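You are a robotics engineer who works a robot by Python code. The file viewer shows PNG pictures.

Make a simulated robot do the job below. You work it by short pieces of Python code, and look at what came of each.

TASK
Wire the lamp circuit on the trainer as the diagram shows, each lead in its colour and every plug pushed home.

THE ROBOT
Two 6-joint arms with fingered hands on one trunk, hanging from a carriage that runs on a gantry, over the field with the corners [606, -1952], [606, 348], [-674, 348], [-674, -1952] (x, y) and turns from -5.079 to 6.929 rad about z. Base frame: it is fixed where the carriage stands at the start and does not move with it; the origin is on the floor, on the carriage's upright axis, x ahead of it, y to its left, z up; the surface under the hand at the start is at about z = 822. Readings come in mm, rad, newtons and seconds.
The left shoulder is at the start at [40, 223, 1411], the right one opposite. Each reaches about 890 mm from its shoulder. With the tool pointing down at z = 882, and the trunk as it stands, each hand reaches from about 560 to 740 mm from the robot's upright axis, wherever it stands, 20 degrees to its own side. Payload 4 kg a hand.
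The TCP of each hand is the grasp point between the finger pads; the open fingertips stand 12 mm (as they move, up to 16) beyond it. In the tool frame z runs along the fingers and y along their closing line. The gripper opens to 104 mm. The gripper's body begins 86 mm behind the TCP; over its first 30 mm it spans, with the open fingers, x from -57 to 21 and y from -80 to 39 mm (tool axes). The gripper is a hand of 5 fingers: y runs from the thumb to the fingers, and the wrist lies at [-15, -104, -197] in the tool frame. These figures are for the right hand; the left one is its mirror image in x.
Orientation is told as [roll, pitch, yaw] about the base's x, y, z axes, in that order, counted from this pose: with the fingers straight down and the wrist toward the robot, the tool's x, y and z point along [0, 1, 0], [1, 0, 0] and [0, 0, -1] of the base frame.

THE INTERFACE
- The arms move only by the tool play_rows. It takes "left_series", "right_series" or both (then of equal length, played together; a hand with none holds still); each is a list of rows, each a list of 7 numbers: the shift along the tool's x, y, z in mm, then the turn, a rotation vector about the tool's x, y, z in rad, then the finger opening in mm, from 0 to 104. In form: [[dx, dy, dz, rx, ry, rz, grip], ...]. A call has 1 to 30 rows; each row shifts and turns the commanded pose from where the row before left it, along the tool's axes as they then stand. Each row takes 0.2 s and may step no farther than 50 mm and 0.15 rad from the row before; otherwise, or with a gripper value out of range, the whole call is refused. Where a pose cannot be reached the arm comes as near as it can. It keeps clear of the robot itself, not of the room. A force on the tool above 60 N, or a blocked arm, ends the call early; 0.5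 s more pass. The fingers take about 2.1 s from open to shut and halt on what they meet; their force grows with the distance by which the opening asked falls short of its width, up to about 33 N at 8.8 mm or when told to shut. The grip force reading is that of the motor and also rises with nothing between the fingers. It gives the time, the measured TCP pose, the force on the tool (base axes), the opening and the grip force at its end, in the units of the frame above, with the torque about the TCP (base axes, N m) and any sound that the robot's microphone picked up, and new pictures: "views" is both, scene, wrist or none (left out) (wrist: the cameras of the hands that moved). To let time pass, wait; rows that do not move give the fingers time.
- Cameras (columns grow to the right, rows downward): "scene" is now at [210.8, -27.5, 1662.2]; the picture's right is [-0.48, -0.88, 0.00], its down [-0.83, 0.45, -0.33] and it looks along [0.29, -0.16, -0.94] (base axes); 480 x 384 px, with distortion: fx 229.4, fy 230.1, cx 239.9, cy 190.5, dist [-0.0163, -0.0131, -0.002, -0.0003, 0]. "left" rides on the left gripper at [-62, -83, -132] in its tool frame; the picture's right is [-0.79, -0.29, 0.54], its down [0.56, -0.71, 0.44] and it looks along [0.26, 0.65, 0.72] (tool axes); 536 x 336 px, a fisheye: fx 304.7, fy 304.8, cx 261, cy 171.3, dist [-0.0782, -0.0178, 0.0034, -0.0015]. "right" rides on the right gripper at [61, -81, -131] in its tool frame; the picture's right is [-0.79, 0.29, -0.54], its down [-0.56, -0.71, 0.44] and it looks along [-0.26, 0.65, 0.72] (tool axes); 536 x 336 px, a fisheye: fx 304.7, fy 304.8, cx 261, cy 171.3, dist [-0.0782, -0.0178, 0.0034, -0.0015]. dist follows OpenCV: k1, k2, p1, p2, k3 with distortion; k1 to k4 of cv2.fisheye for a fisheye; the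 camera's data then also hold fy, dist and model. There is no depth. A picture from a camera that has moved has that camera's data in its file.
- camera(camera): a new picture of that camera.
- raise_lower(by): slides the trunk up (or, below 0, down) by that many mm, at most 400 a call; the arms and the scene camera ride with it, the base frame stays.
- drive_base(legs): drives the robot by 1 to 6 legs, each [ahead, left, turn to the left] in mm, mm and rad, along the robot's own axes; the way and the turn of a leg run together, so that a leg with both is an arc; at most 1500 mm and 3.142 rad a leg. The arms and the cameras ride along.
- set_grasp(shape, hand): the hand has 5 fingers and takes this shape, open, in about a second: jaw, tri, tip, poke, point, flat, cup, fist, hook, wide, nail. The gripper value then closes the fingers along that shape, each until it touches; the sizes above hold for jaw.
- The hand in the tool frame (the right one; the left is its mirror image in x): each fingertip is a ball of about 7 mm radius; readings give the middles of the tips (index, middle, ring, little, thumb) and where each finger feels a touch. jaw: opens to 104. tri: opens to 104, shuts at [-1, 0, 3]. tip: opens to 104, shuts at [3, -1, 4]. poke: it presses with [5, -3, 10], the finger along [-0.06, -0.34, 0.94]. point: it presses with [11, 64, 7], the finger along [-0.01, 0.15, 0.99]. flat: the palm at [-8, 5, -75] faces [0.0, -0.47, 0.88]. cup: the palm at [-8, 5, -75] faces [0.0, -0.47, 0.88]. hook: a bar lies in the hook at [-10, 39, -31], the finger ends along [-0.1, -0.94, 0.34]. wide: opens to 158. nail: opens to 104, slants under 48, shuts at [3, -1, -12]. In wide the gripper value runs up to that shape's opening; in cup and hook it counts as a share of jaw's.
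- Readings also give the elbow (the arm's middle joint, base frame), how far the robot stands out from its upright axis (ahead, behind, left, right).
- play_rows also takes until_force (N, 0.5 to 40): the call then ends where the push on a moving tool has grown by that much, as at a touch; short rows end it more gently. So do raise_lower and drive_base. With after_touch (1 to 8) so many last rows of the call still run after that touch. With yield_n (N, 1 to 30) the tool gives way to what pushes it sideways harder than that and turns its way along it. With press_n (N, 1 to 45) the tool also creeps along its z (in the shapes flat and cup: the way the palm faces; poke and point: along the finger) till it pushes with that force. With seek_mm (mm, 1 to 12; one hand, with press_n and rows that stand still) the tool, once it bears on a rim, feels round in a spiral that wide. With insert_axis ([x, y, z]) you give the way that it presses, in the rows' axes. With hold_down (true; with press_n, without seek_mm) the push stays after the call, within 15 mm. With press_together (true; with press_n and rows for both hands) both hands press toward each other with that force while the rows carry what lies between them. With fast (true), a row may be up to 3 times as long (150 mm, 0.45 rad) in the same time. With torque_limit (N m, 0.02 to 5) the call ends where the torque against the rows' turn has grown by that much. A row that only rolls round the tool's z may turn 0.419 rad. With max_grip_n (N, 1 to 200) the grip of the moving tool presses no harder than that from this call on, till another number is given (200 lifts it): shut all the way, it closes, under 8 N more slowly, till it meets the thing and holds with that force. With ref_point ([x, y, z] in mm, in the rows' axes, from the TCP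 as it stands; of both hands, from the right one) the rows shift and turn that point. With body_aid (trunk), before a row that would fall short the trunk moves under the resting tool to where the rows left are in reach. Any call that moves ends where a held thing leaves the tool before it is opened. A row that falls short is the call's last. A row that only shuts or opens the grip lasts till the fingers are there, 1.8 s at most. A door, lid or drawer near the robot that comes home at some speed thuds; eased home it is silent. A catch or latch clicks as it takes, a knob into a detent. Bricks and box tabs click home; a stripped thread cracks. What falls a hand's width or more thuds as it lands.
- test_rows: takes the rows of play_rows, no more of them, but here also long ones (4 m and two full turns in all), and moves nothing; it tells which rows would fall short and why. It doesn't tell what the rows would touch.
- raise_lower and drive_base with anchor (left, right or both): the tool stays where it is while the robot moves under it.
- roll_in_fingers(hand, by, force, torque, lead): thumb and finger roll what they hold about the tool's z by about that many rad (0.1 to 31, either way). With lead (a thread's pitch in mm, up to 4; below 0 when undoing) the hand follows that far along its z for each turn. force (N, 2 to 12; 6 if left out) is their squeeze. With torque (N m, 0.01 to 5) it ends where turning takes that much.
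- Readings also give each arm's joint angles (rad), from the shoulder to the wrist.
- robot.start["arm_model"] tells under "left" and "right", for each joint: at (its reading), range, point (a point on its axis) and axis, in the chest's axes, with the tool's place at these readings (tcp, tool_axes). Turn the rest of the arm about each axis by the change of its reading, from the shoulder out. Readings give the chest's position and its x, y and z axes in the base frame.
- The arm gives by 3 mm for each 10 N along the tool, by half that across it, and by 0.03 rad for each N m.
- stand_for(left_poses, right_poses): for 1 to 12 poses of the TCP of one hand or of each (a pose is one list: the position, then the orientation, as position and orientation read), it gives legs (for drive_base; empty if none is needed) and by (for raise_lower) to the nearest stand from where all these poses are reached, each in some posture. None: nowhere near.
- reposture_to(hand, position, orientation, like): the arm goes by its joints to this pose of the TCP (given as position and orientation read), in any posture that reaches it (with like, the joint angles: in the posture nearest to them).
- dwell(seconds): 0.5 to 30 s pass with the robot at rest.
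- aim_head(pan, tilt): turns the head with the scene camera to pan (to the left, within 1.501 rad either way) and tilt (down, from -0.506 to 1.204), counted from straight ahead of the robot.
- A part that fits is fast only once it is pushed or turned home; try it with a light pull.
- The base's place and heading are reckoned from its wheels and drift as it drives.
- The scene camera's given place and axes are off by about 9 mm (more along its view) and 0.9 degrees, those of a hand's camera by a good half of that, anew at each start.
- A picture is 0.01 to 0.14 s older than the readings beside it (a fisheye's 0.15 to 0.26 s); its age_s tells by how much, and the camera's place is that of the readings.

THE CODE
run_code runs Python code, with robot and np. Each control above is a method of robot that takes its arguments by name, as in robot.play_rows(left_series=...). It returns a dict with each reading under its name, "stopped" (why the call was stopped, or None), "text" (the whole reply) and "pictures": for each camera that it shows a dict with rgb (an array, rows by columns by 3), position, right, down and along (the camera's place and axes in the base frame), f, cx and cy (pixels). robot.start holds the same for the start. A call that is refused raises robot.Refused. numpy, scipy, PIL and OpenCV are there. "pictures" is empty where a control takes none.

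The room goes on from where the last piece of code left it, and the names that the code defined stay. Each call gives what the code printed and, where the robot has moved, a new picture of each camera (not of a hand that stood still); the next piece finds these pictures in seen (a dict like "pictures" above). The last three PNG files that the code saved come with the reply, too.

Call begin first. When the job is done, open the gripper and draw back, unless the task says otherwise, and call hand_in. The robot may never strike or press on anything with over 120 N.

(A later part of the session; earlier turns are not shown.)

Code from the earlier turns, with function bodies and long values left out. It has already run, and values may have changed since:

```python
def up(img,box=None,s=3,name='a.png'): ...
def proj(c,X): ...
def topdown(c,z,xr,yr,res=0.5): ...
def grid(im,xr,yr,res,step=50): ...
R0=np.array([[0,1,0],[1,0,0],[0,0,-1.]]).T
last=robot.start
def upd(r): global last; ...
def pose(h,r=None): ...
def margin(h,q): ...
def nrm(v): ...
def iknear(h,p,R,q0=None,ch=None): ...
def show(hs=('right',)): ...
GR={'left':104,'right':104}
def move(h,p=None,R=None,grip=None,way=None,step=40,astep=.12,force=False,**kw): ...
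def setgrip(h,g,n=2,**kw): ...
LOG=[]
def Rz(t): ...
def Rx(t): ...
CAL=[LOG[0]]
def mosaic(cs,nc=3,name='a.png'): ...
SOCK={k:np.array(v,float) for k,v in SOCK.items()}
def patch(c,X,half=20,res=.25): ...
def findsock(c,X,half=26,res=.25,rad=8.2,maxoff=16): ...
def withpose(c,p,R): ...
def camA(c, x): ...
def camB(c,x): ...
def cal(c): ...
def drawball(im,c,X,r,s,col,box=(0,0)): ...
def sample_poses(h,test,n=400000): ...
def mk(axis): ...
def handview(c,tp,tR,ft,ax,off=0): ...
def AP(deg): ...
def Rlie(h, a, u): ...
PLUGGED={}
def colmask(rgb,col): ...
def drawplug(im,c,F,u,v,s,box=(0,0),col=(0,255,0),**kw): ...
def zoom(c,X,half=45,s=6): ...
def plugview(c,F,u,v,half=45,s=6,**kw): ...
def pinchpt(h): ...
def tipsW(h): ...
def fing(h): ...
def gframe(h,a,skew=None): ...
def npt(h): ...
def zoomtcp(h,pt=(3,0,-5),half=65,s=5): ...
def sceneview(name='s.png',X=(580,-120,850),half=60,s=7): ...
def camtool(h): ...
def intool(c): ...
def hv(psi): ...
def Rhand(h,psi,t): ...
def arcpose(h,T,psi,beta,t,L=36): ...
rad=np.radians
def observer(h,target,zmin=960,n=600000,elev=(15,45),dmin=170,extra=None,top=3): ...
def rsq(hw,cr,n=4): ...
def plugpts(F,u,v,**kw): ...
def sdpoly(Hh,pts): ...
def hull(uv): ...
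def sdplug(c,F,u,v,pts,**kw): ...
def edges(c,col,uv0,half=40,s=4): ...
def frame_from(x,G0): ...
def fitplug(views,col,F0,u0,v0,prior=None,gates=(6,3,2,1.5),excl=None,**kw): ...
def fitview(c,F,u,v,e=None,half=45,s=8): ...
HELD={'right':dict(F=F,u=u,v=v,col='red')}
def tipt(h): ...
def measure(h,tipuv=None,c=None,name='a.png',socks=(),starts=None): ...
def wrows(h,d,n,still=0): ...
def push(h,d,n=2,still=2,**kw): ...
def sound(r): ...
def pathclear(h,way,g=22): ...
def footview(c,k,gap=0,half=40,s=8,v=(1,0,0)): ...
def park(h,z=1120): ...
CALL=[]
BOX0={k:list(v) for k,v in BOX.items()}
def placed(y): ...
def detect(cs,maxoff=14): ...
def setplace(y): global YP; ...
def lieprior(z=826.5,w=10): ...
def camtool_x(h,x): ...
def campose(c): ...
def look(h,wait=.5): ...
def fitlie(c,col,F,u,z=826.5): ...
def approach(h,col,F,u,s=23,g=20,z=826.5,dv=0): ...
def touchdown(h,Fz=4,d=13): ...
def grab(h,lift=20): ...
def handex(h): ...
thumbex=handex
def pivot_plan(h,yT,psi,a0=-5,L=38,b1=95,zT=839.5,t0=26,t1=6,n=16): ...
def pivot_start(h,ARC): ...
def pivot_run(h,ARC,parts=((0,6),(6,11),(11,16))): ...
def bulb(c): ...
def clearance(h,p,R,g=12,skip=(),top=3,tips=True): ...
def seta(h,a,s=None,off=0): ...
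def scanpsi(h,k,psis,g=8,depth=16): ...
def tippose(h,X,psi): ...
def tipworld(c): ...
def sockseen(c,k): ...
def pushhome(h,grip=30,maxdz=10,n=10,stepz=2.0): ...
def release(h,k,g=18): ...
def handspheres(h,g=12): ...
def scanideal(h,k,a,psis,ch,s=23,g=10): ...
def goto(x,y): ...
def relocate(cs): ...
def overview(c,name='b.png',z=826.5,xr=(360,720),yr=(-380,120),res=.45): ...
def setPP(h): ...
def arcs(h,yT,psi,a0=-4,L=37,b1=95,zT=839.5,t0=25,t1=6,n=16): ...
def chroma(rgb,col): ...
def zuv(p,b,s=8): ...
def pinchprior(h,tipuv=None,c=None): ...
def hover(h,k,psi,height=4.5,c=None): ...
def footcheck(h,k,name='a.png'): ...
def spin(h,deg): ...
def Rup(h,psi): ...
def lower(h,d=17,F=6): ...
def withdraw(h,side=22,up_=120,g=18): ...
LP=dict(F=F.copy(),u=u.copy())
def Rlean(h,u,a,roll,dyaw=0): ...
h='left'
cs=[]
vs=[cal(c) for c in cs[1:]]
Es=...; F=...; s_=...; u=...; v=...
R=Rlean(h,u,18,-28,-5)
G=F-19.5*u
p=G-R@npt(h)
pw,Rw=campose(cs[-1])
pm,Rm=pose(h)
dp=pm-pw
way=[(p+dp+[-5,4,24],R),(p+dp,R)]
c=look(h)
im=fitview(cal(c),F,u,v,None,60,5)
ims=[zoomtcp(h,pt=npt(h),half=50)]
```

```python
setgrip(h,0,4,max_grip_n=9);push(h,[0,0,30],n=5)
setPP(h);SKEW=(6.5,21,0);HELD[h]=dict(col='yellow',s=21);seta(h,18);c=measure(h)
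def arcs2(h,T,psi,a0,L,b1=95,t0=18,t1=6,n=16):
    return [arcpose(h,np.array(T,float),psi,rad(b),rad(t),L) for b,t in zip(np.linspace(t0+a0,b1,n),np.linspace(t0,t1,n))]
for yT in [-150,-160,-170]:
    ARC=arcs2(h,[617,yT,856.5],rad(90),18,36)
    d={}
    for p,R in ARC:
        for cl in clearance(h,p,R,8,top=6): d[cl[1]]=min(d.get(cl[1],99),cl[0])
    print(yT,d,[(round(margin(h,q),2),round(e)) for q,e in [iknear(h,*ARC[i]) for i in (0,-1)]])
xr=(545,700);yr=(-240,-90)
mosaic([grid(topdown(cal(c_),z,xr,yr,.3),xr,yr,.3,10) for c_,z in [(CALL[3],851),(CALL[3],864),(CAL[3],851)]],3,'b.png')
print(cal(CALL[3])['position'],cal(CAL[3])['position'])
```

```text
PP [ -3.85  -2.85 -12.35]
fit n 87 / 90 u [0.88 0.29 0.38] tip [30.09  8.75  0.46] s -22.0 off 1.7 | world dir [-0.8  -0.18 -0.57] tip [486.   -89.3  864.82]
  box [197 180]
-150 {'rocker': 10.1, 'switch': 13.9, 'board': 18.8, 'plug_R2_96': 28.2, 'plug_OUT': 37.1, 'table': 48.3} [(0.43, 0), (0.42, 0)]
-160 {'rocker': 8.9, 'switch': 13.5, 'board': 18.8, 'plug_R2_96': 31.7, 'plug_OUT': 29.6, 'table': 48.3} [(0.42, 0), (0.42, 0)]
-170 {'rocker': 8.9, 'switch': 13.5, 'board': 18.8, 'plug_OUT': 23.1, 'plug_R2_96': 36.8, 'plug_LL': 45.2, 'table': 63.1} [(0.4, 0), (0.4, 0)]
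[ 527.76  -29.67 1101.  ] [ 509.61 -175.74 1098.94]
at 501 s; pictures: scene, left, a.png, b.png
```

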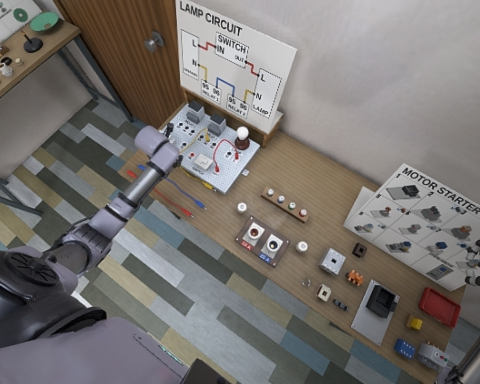

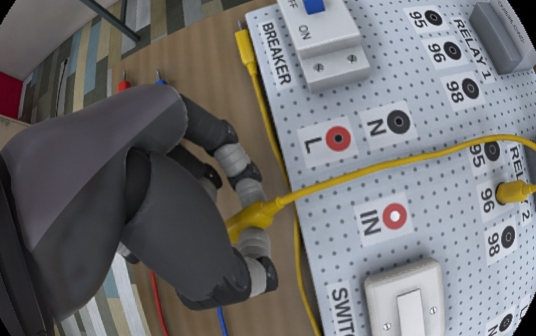

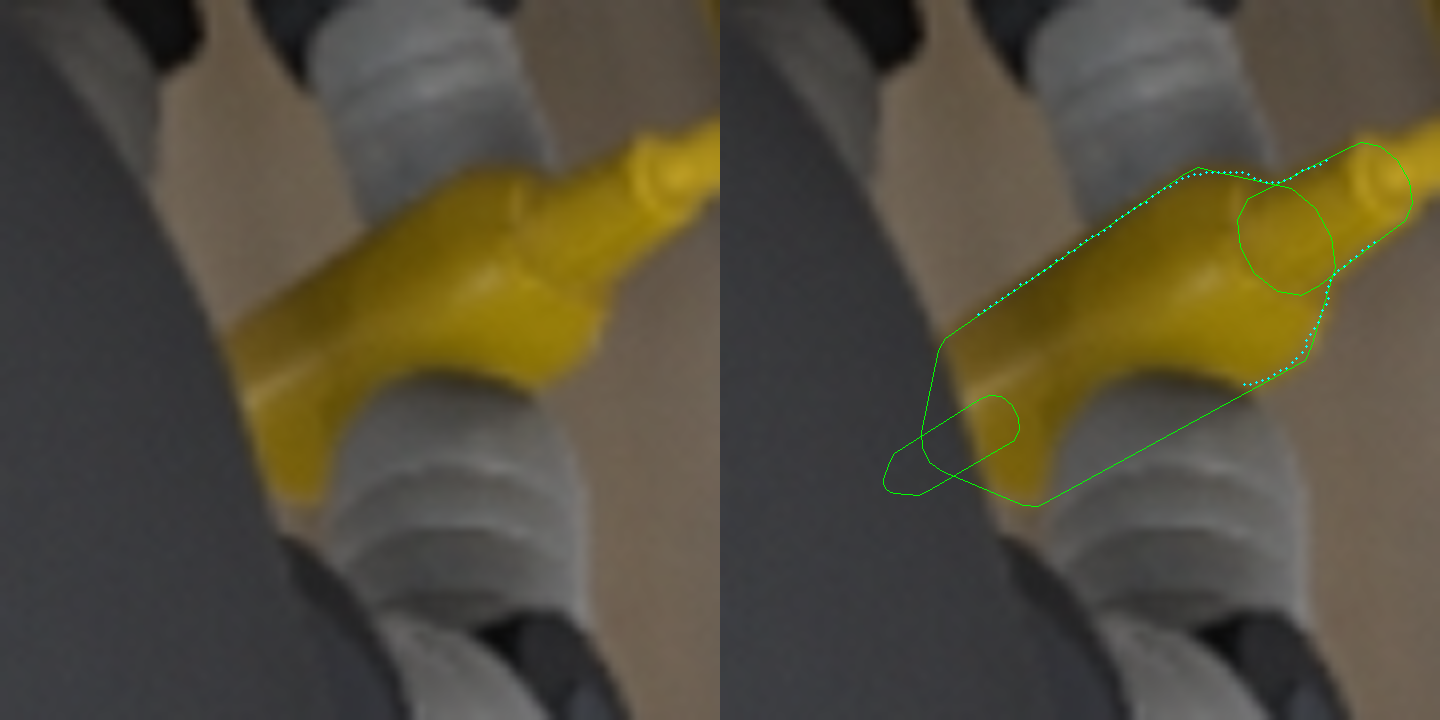

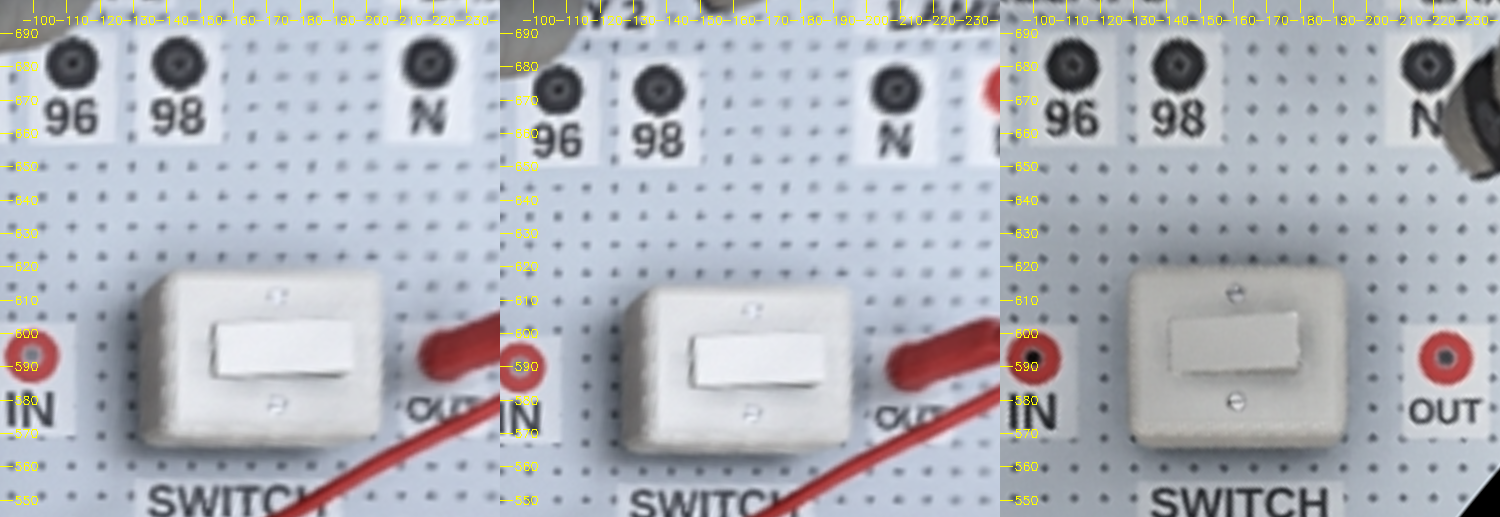

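```python
BOX0['switch']=[565,614,-193,-131,850,869.5];BOX0['rocker']=[581,599,-180,-143,850,877];setplace(YP)
ARC=arcs2(h,[615.5+YP[0],-147,858.5],rad(90),21,36.5,t0=10,t1=4)
d={}
for p,R in ARC:
    for cl in clearance(h,p,R,8,top=6): d[cl[1]]=min(d.get(cl[1],99),cl[0])
print(d)
p,R=ARC[0]
way=[(np.array([540,-95,905.]),Rhand(h,rad(95),rad(5))),(p+[-40,12,45],R),(p+[7,0,35],R)]
print(pathclear(h,way,8));r=move(h,way=way,step=8,astep=.06,until_force=3);show([h]);fing(h)
c=measure(h);sceneview()
```

```text
{'rocker': 13.3, 'switch': 17.2, 'board': 18.5, 'plug_R2_96': 25.1, 'table': 48.0, 'plug_OUT': 40.1}
((27.7, 'plug_R2_96', 1), (0.25304394550005815, np.float64(0.0013215585689727116), np.float64(0.09331562412601276)))
left [ 654.4 -144.1  900.4] [-0.16, 0.052, 1.866] F [0.1, 0.4, 0.0] w 5.5 gf 8.8 q [ 0.47  0.04  1.02 -0.58 -1.53  1.93] m 0.44
  tips [ -7.5   7.4 -12. ] [  1.5 -12.9 -12.4] touch [[-4.5, 4.4, -11.8], None, None, None, [-1.4, -8.3, -12.2]]
fit n 81 / 85 u [0.89 0.29 0.34] tip [32.23  9.15 -0.21] s -23.0 off 1.5 | world dir [-0.87  0.01 -0.49] tip [ 620.97 -144.48  895.07]
  box [195 181]
at 509 s; pictures: scene, left, a.png, s.png
```

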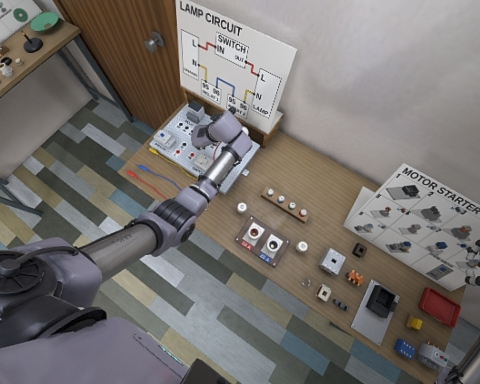

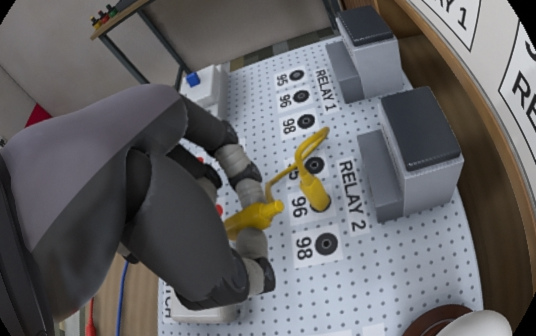

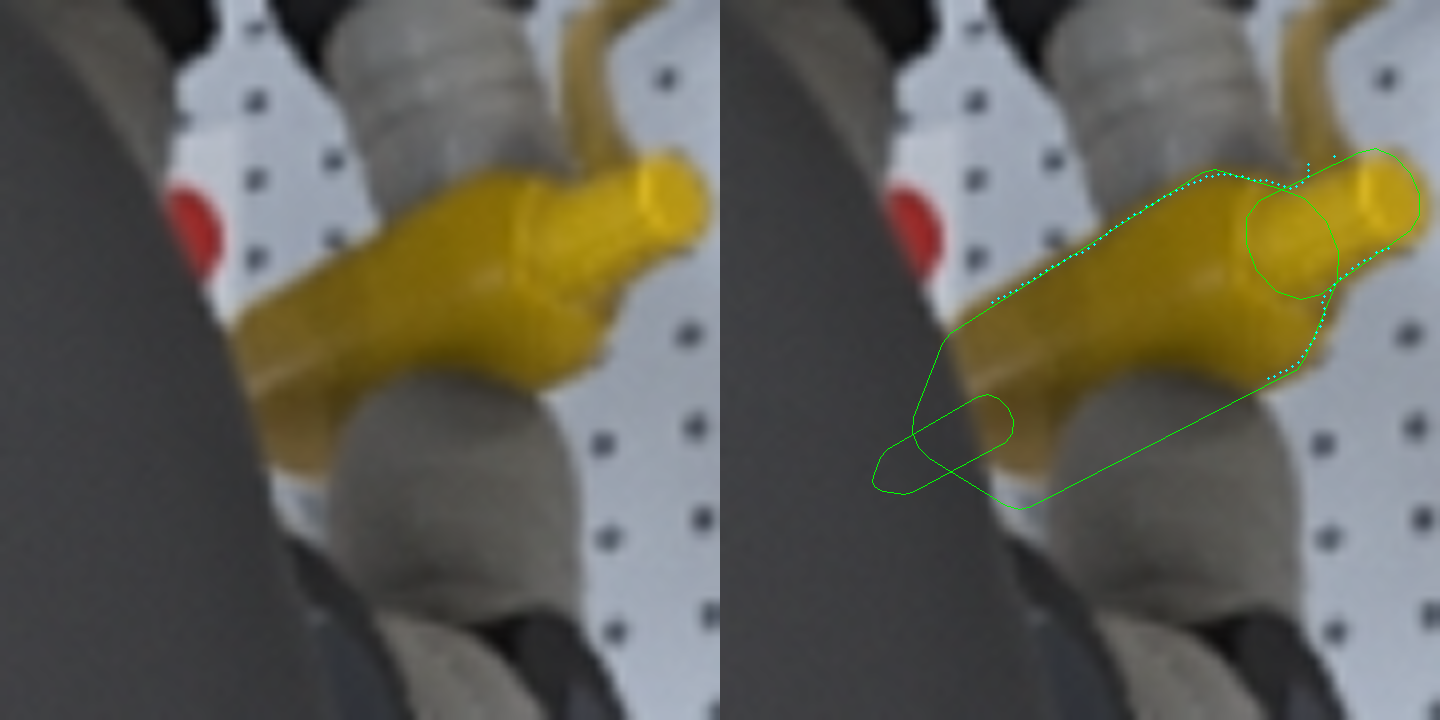

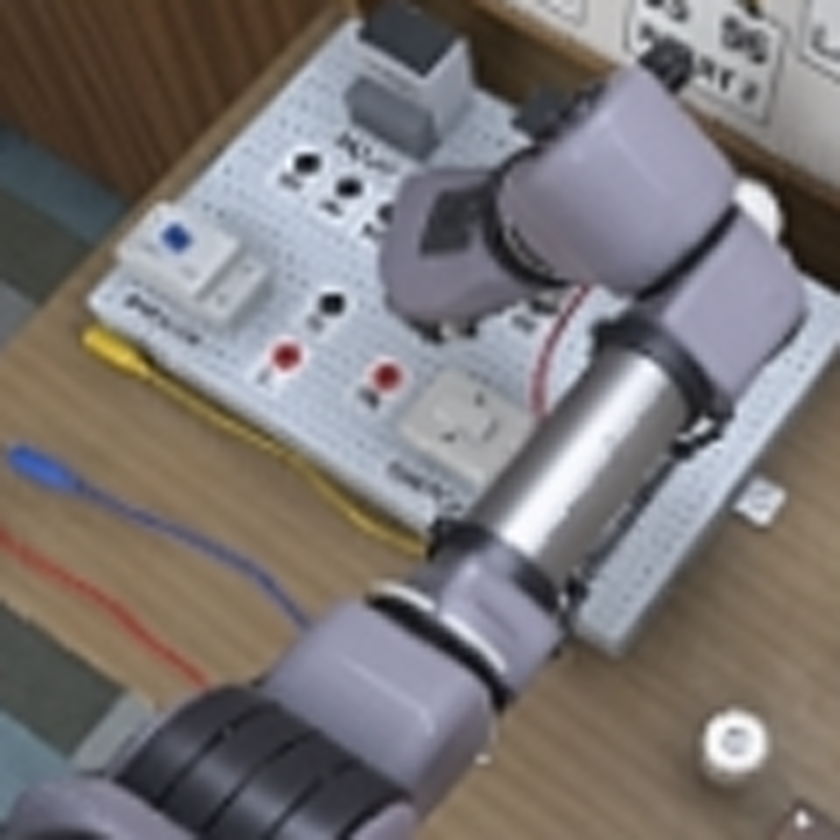

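```python
ARC=arcs2(h,[615.5+YP[0],-147,858.],rad(90),19,37,t0=10,t1=4)
p,R=ARC[0]
r=move(h,way=[(p+[10,0,30],R),(p+[10,0,0],R)],step=3,until_force=2.5);show([h]);fing(h)
ims=[zoomtcp(h,pt=(-3,0,-3),half=55,s=4)]
if not r['stopped']: ims+=pivot_run(h,ARC,parts=((0,5),))
mosaic(ims,2)
```

```text
left [ 654.4 -146.5  861.7] [-0.17, 0.051, 1.865] F [-0.3, -0.2, 1.0] w 5.5 gf 8.9 q [ 0.49  0.03  0.87 -0.59 -1.42  2.02] m 0.43
  tips [ -7.5   7.4 -12. ] [  1.5 -12.9 -12.4] touch [[-4.9, 3.8, -13.1], None, None, None, [-0.7, -8.2, -12.0]]
left [ 642.6 -145.   873.4] [-0.141, 0.045, 1.871] F [1.4, 0.4, -1.2] w 5.4 gf 9.1 q [ 0.46  0.04  0.96 -0.58 -1.49  1.97] m 0.44
  tips [ -7.5   7.4 -12. ] [  1.5 -12.9 -12.4] touch [[-4.5, 4.3, -10.6], None, None, None, [-0.9, -7.9, -12.5]]
at 515 s; pictures: scene, left, a.png
```

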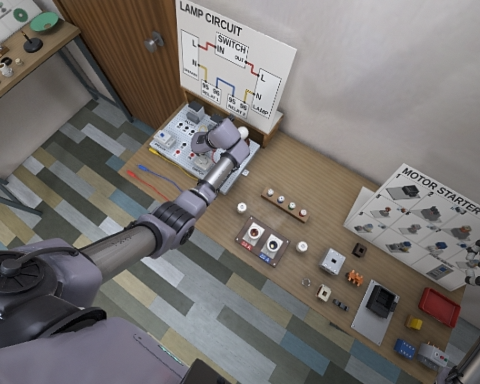

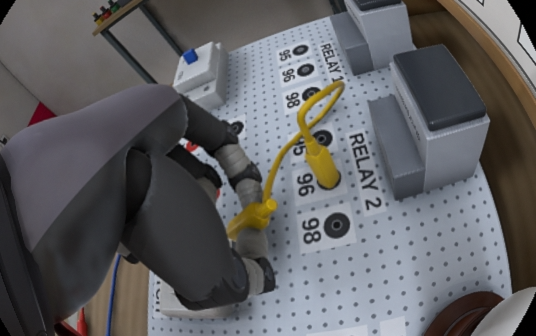

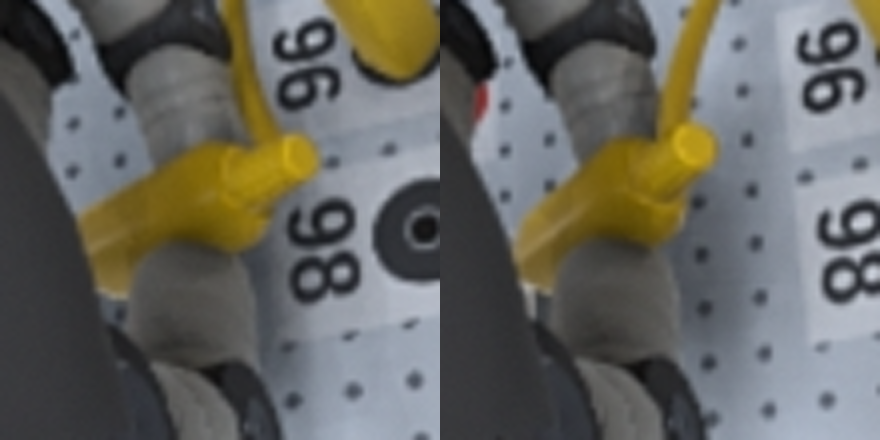

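```python
ims=pivot_run(h,ARC,parts=((5,9),(9,13),(13,16)));mosaic(ims,3)
```

```text
left [ 629.3 -145.3  877.8] [-0.119, 0.035, 1.867] F [0.2, -0.4, 0.3] w 5.9 gf 4.9 q [ 0.42  0.04  1.03 -0.58 -1.54  1.93] m 0.44
  tips [ -7.5   7.4 -12. ] [  0.2 -12.8 -12.8] touch [[-3.8, 3.6, -9.0], None, None, None, [-0.9, -8.3, -13.4]]
left [ 618.7 -145.5  881.3] [-0.085, 0.029, 1.877] F [1.4, -0.3, -0.4] w 4.5 gf 8.5 q [ 0.41  0.04  1.06 -0.58 -1.58  1.91] m 0.42
  tips [ -7.5   7.6 -11.1] [  1.5 -12.6 -13.1] touch [[-4.4, 2.6, -9.9], None, None, None, [-0.6, -9.2, -10.2]]
left [ 608.6 -144.7  881.8] [-0.065, 0.019, 1.87] F [1.9, -0.1, -0.2] w 4.9 gf 8.9 q [ 0.39  0.04  1.09 -0.58 -1.61  1.88] m 0.4
  tips [ -7.5   7.6 -11.1] [  1.5 -12.6 -13.1] touch [[-3.8, 2.8, -9.6], None, None, None, [-0.9, -7.7, -10.7]]
at 521 s; pictures: scene, left, a.png
```

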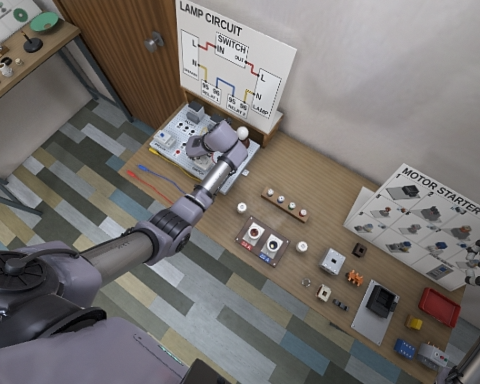

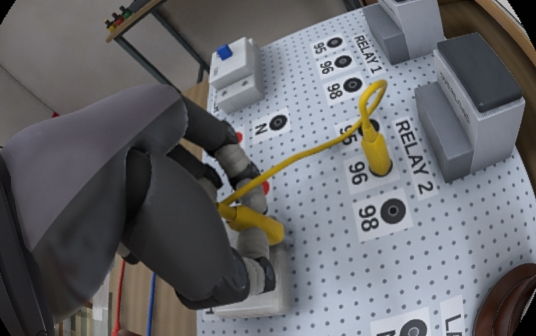

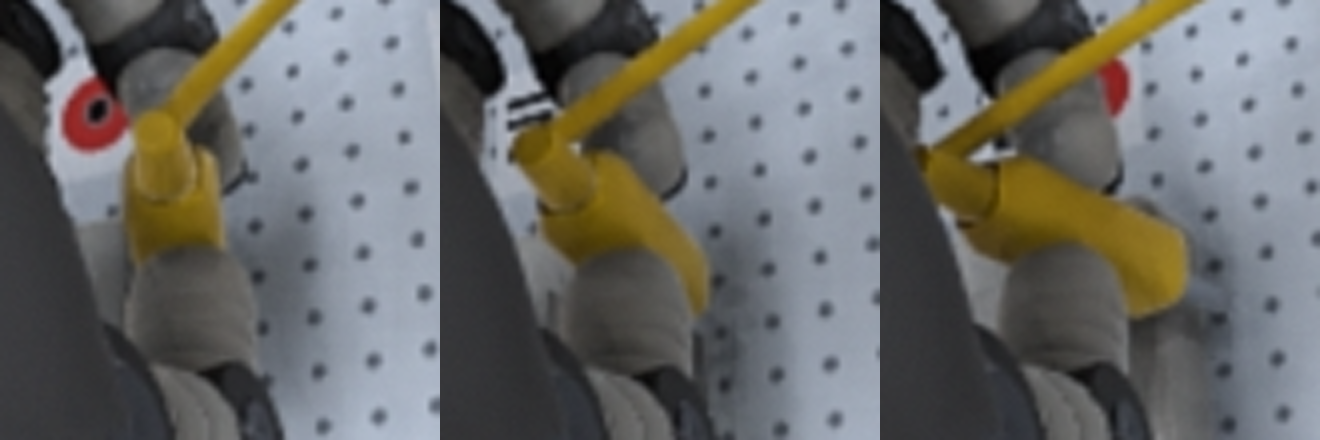

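```python
push(h,[7,0,4],n=2);push(h,[5,0,22],n=4);show([h]);fing(h)
seta(h,98);c=measure(h,starts=[0,-8,8])
```

```text
left [ 621.5 -146.3  907.9] [-0.062, 0.019, 1.869] F [-0.1, 0.5, -0.3] w 4.6 gf 8.8 q [ 0.43  0.04  1.12 -0.59 -1.66  1.85] m 0.34
  tips [ -6.5   7.8 -11.9] [  1.5 -12.6 -13.1] touch [[-4.3, 3.6, -10.2], None, None, None, [-0.9, -7.7, -10.8]]
fit n 84 / 101 u [0.04 0.   1.  ] tip [ 1.57 -1.89 25.18] s -21.8 off 2.6 | world dir [ 0.03 -0.01 -1.  ] tip [ 622.65 -149.02  883.63]
  box [214 184]
at 525 s; pictures: scene, left, a.png
```

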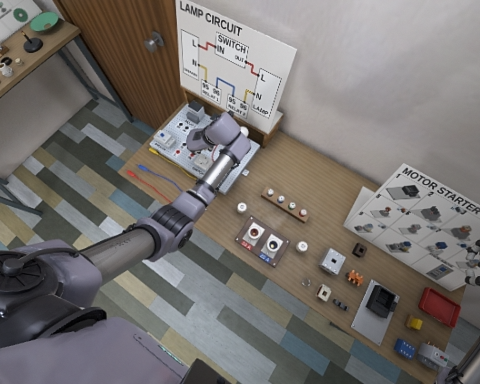

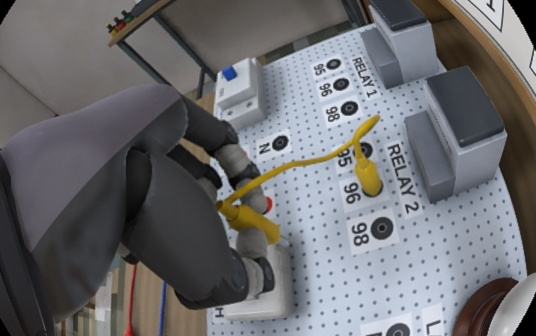

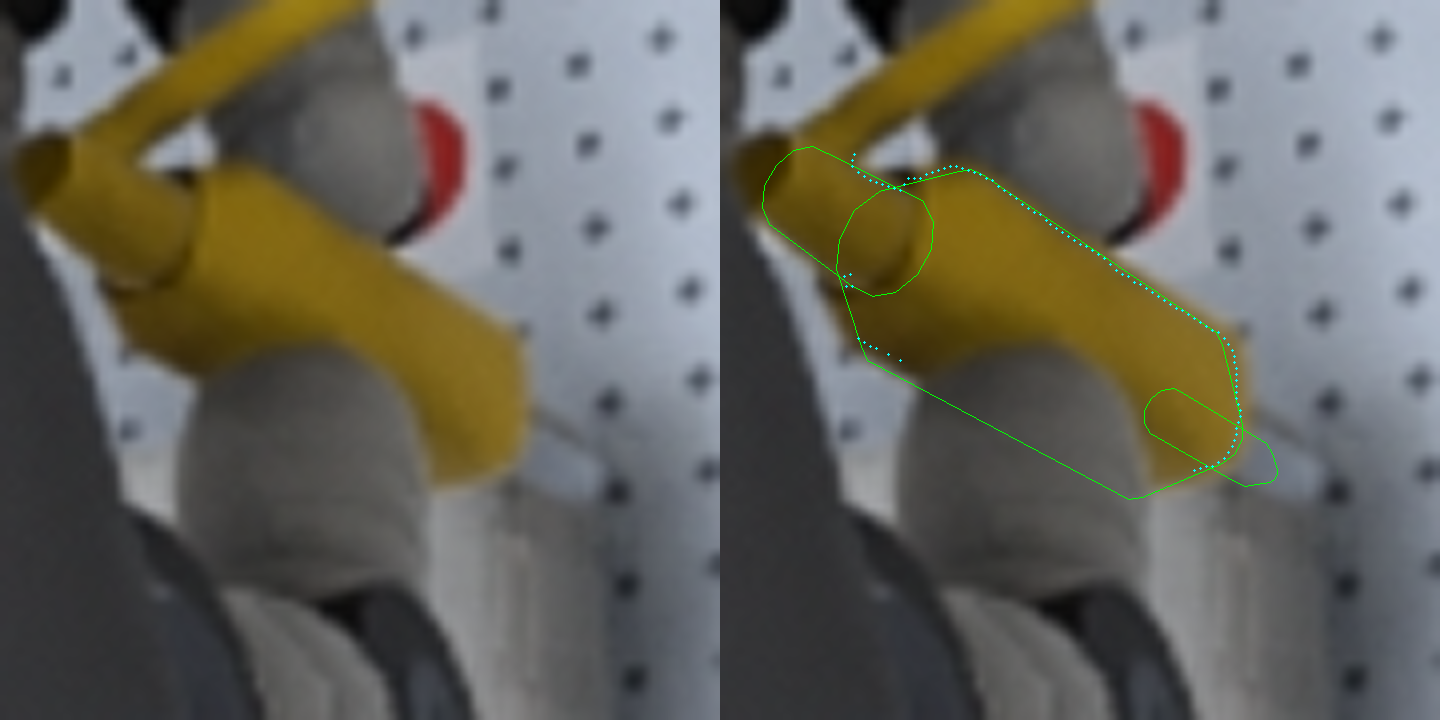

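```python
_chroma=chroma
def chroma(rgb,col):
    if col=='yellow2':
        f=rgb.astype(np.float32);return (f[...,0]*.3+f[...,1]*.7)-f[...,2]
    return _chroma(rgb,col)
HELD[h]['col']='yellow2';seta(h,98)
c=measure(h,tipuv=zuv((588,477),(214,184)),c=c,starts=[0,-5,5])
scanpsi(h,'LN',range(0,60,8),g=16,depth=18)
```

```text
fit n 82 / 95 u [-0.09 -0.13  0.99] tip [-2.25 -5.5  23.57] s -20.0 off 3.7 | world dir [ 0.18 -0.1  -0.98] tip [ 627.24 -151.36  885.55]
  box [213 183]
0 m 0.40 e 0 [(2.4, 'bulb', 10), (3.1, 'lampneck', 7), (9.7, 'lampbase', 3)]
8 m 0.38 e 0 [(4.2, 'bulb', 10), (7.3, 'lampneck', 9), (11.5, 'lampbase', 3)]
16 m 0.35 e 0 [(7.1, 'bulb', 10), (11.4, 'lampneck', 9), (11.9, 'plug_LL', 13)]
24 m 0.34 e 0 [(8.0, 'plug_LL', 14), (10.2, 'bulb', 11), (16.2, 'lampneck', 9)]
32 m 0.32 e 0 [(3.5, 'plug_LL', 17), (13.4, 'bulb', 11), (20.0, 'lampbase', 2)]
40 m 0.31 e 0 [(-1.5, 'plug_LL', 17), (15.7, 'bulb', 61), (22.8, 'lampbase', 1)]
48 m 0.30 e 0 [(-6.3, 'plug_LL', 17), (17.5, 'bulb', 61), (25.2, 'lampbase', 0)]
56 m 0.30 e 0 [(-9.7, 'plug_LL', 17), (18.7, 'bulb', 62), (27.5, 'lampbase', 0)]
at 525 s; pictures: a.png
```

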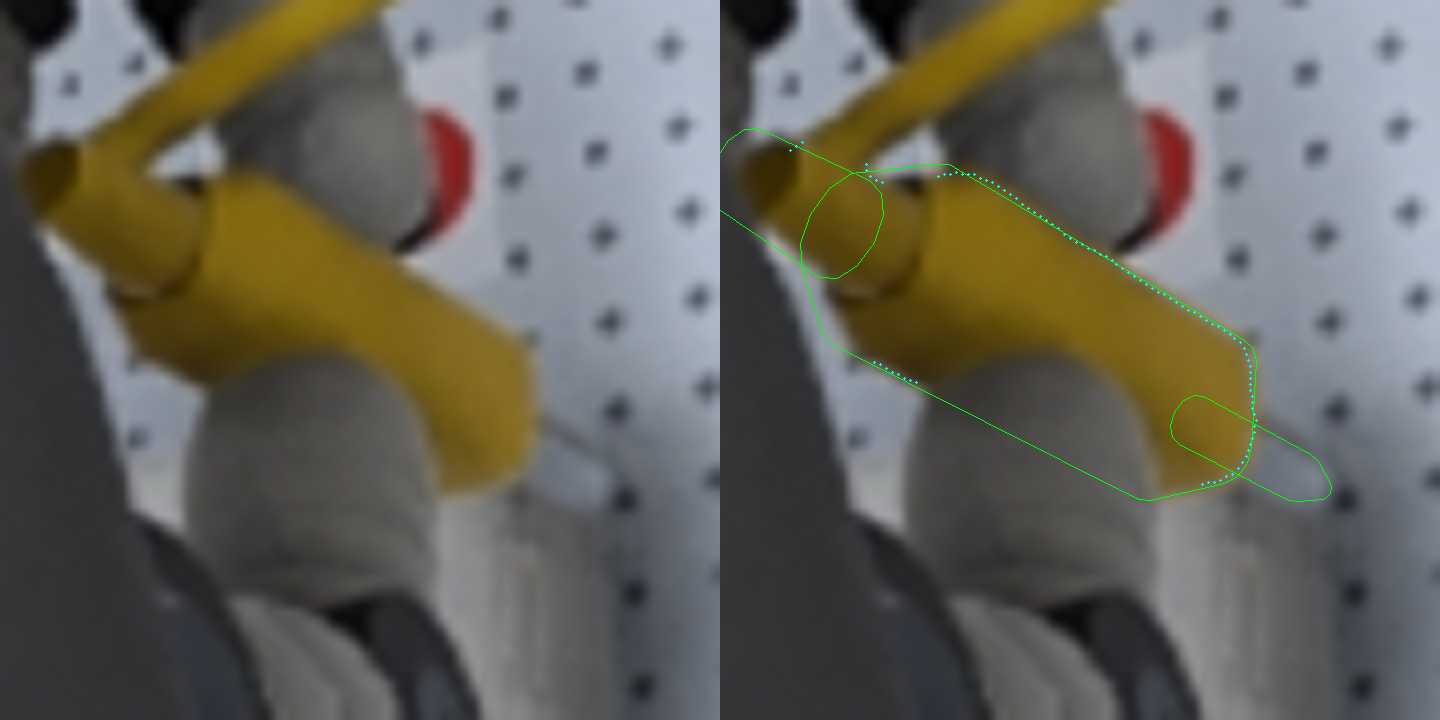

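```python
HELD[h].update(F=np.array([0.5,-3.,8.6]),u=nrm([-.02,-.05,1]));HELD[h]['v']=nrm(HELD[h]['v']-HELD[h]['u']*(HELD[h]['u']@HELD[h]['v']))
way=[tippose(h,[645,-165,885],60),tippose(h,[668,-195,880],28),tippose(h,SOCK['LN']+[-6,6,22],21)]
print(pathclear(h,way,8))
r=move(h,way=way,step=6,astep=.06,until_force=3);show([h]);fing(h)
c=measure(h,socks=['LN'],starts=[0,-5,5]);sceneview()
```

```text
((24.7, 'bulb', 6), (0.3692892922055262, np.float64(0.0002020263231512545), np.float64(0.053871163844013026)))
left [ 678.3 -211.1  897. ] [0.023, -0.049, 0.735] F [-0.7, 1.1, 0.1] w 4.6 gf 9.1 q [ 0.3  -0.03  1.27 -0.55 -1.09  0.86] m 0.37
  tips [ -6.5   7.8 -11.9] [  1.  -13.4 -13. ] touch [[-4.1, 2.1, -10.7], None, None, None, [-1.3, -8.1, -10.6]]
fit n 94 / 113 u [0.08 0.04 1.  ] tip [ 2.   -1.39 24.82] s -21.6 off 1.7 | world dir [-0.    0.13 -0.99] tip [ 675.99 -210.57  872.93]
   LN True [-0.37 -1.64  0.  ] 0.98
  box [214 184]
at 534 s; pictures: scene, left, a.png, s.png
```

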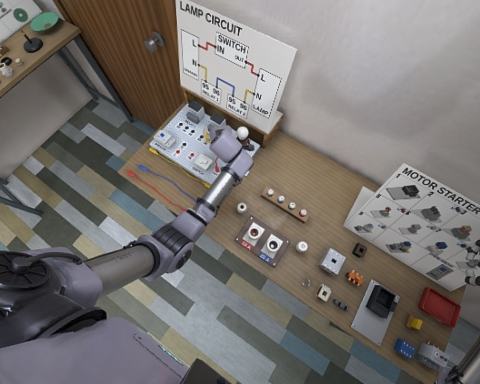

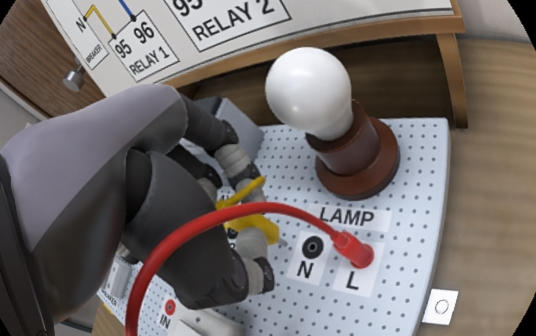

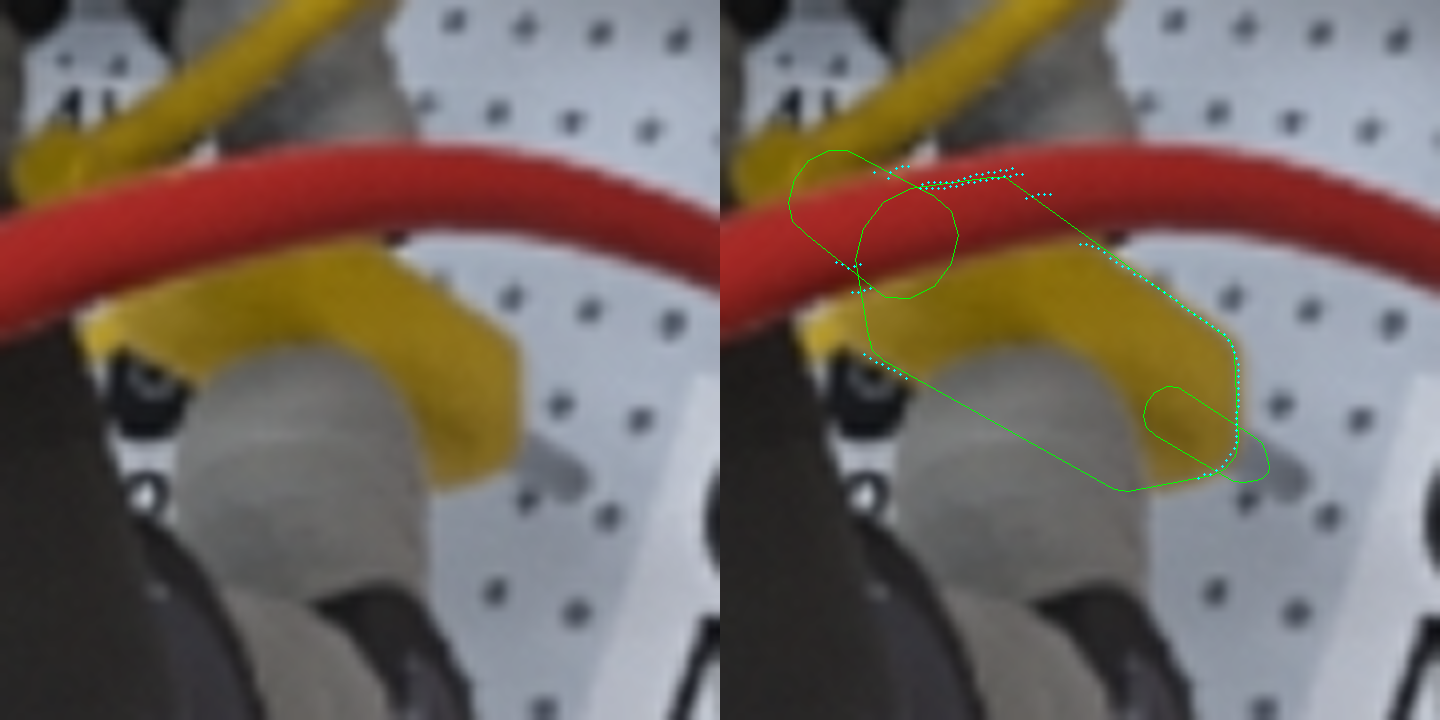

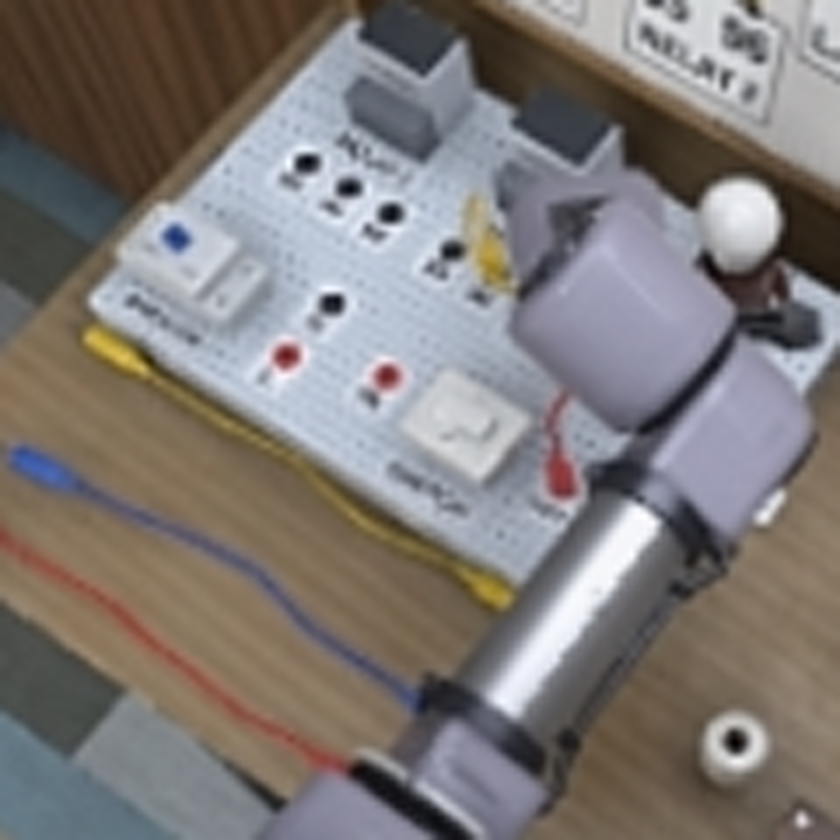

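```python
cprev=[x for x in LOG if x['cam']==h][-2]
def fitmarks(h,c,tipuv,rearuv,name='b.png'):
    ct=intool(c);H_=HELD[h];p0=pinchprior(h,tipuv,ct)
    def pr(F,u,v): return np.r_[p0(F,u,v),np.repeat(proj(ct,F-43.5*u)[0]-rearuv,12)] if rearuv is not None else p0(F,u,v)
    F,u,v,Es,s_=fitplug([ct],H_['col'],H_['F'],H_['u'],H_['v'],prior=pr,excl=thumbex(h),gates=(5,3,2.5))
    H_.update(F=F,u=u,v=v);ft=np.array(last[h+'_fingertips']);d=(ft[0]+ft[4])/2-F
    print('u',u,'tip',tipt(h),'s',round(d@u,1),'off',round(d@np.cross(u,v),1),round(d@v,1));mosaic([fitview(ct,F,u,v,Es[0])],1,name)
HELD[h].update(F=np.array([0.5,-3.,8.6]),u=nrm([-.02,-.05,1]));HELD[h]['v']=nrm(HELD[h]['v']-HELD[h]['u']*(HELD[h]['u']@HELD[h]['v']))
fitmarks(h,cprev,zuv((574,483),(214,184)),zuv((52,178),(214,184)))
hover(h,'LN',21,4.5,c);show([h]);print(clearance(h,pose(h)[0]+[0,0,-22],pose(h)[1],16,skip=('board',)))
c,b=footcheck(h,'LN')
```

```text
u [-0.02 -0.07  1.  ] tip [-0.52 -4.4  24.92] s -21.3 off 3.2 -0.1
socket offset [-0.37 -1.64  0.  ] 1
left [ 681.8 -218.2  880.1] [0.021, -0.07, 0.706] F [1.1, -0.4, -0.3] w 4.6 gf 8.7 q [ 0.3  -0.04  1.21 -0.58 -1.01  0.89] m 0.36
[(11.1, 'plug_LL', 13), (11.9, 'bulb', 10), (16.2, 'lampbase', 3)]
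tip by camera [ 679.22 -218.76  855.88] by arm [ 679.68 -219.81  855.13] socket [ 681.2  -218.4   850.66] seen [ 680.42 -218.6   850.66] 0.92 dir [-0.  0. -1.] box [214 184]
at 536 s; pictures: scene, left, b.png, a.png
```

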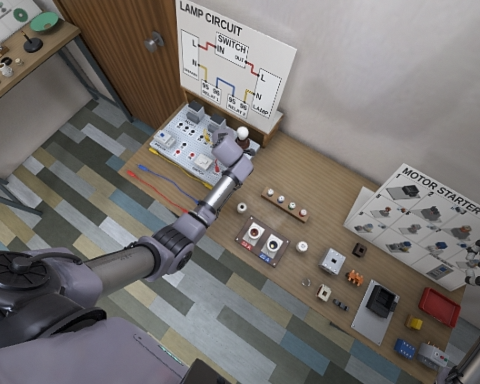

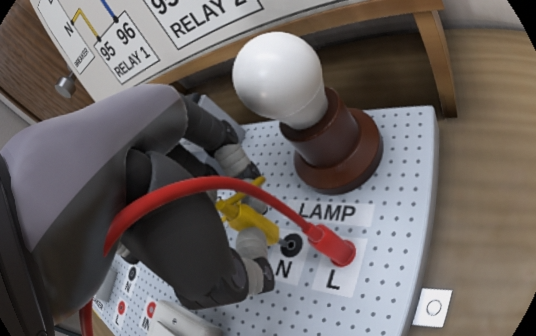

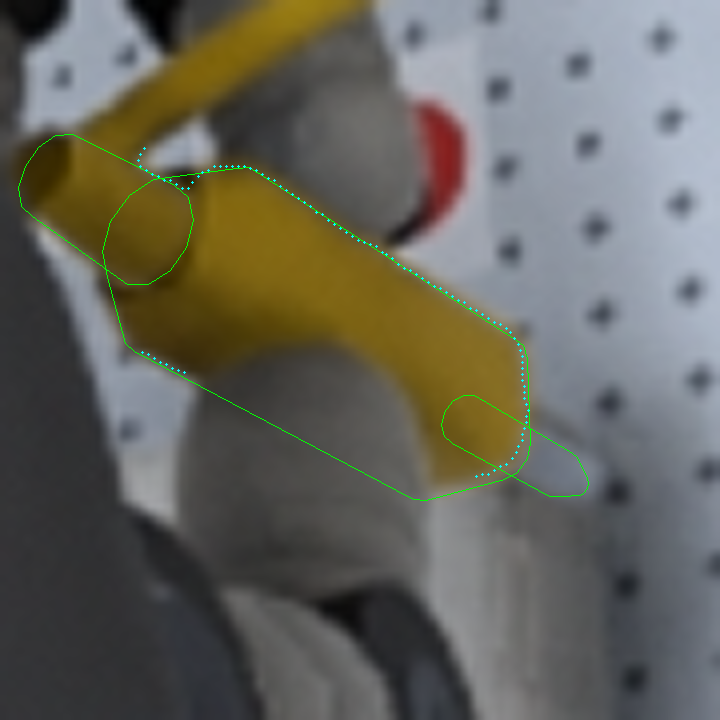

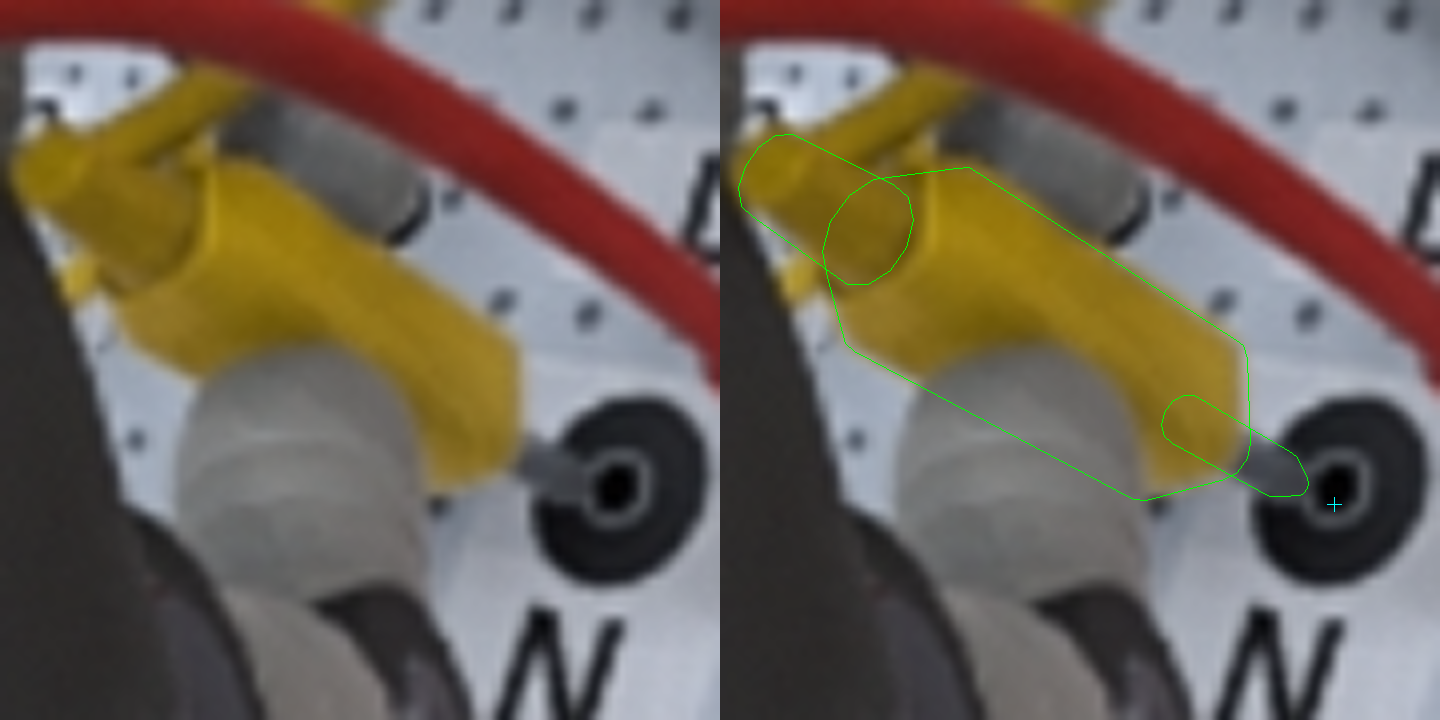

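```python
push(h,[1.3,.2,0],n=1,still=1)
w=lower(h,17)
ims=[zoomtcp(h,pt=(0,0,5),half=45,s=4)]
if w>11:
    sn,i2=pushhome(h);ims+=i2
mosaic(ims,3)
```

```text
left [ 682.8 -216.   864.8] [0.019, -0.07, 0.706] F [-0.3, -1.3, 4.5] w 5.6 gf 8.5 q [ 0.3  -0.03  1.15 -0.6  -0.96  0.92] m 0.37
  tips [ -6.5   7.8 -11.9] [  0.1 -12.9 -12.5] touch [[-3.2, 2.1, -10.6], None, None, None, [-0.8, -8.2, -9.2]]
went 17.2
left [ 682.8 -216.2  864.8] [0.019, -0.07, 0.706] F [-2.2, -1.5, 3.5] w 4.7 gf 30.1 q [ 0.3  -0.03  1.15 -0.6  -0.96  0.92] m 0.37
  tips [ -7.4   6.9 -12.2] [  1.9 -12.7 -13.2] touch [[-3.0, 4.1, -7.4], None, None, None, [-1.5, -8.5, -7.2]]
1.5 [-0.64, -1.67, 5.31] 4.6 29.7 []
  tips [ -7.5   8.3 -11.8] [  1.9 -12.7 -13.2] touch [[-3.1, 3.8, -7.3], None, None, None, [-0.5, -8.0, -7.3]]
2.4 [-0.99, -1.26, 7.48] 4.6 30.3 []
  tips [ -7.5   8.3 -11.8] [  1.9 -12.7 -13.2] touch [[-3.9, 3.9, -7.7], None, None, None, [-1.1, -8.7, -7.0]]
1.1 [-2.52, -1.22, 9.63] 4.7 29.5 []
  tips [ -7.5   8.3 -11.8] [  2.2 -11.9 -13.3] touch [[-3.1, 4.6, -8.4], None, None, None, [-0.2, -7.7, -7.0]]
2.6 [-3.95, -2.62, 12.37] 4.8 30.5 []
  tips [ -7.5   8.3 -11.8] [  2.2 -11.9 -13.3] touch [[-3.0, 4.3, -8.5], None, None, None, [-0.9, -7.5, -6.8]]
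6.9 [-0.73, -1.56, 9.28] 4.6 30.0 ['heard: snap']
  tips [ -7.5   8.3 -11.8] [  2.2 -11.9 -13.3] touch [[-2.9, 3.9, -6.9], None, None, None, [-0.3, -7.3, -7.0]]
at 546 s; pictures: scene, left, a.png
```

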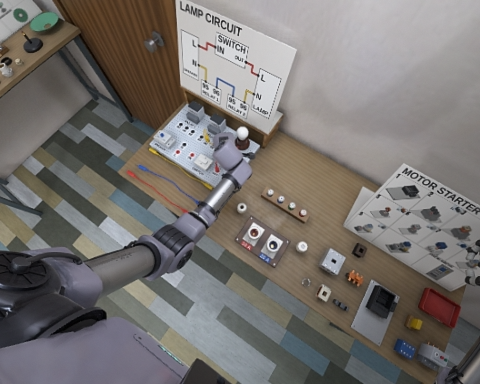

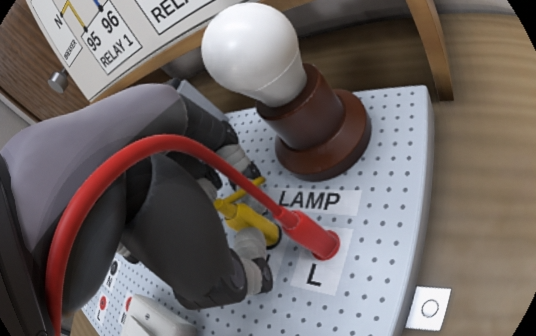

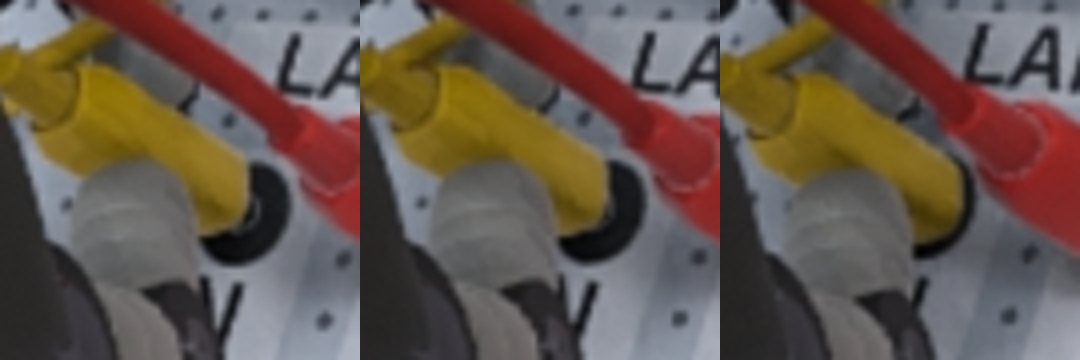

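```python
release(h,'LN');r=withdraw(h,side=28,up_=130);PLUGGED['LN']=1
c=look(h);ims=[c]
if not r['stopped']:
    move(h,[600,-60,1020],Rz(rad(-10))@R0);c=look(h);up(c['rgb'],None,2.5,'a.png')
    move(h,[560,50,960],Rz(rad(0))@R0);c2=look(h);sceneview()
mosaic(ims,1,'b.png')
```

```text
left [ 683.  -216.9  858.1] [0.018, -0.072, 0.705] F [1.0, -1.3, 5.2] w 4.3 gf 29.9 q [ 0.3  -0.04  1.12 -0.61 -0.94  0.94] m 0.37
left [ 682.7 -217.6  859.5] [0.018, -0.074, 0.705] F [-1.5, -0.5, 2.1] w 19.0 gf 0.1 q [ 0.3  -0.03  1.13 -0.61 -0.94  0.94] m 0.37
  tips [ -6.7  16.9 -10.8] [ -1.  -17.6 -12.6] touch None
((11.0, 'plug_LL', 13), (0.3623888774462353, np.float64(8.85126926580886e-05), np.float64(0.03706806058043077)))
left [ 661.9 -197.3  987.4] [0.018, -0.072, 0.705] F [0.5, 0.7, -0.7] w 18.4 gf 0.1 q [ 0.28  0.    1.6  -0.46 -1.32  0.68] m 0.4
at 560 s; pictures: scene, left, a.png, s.png, b.png
```

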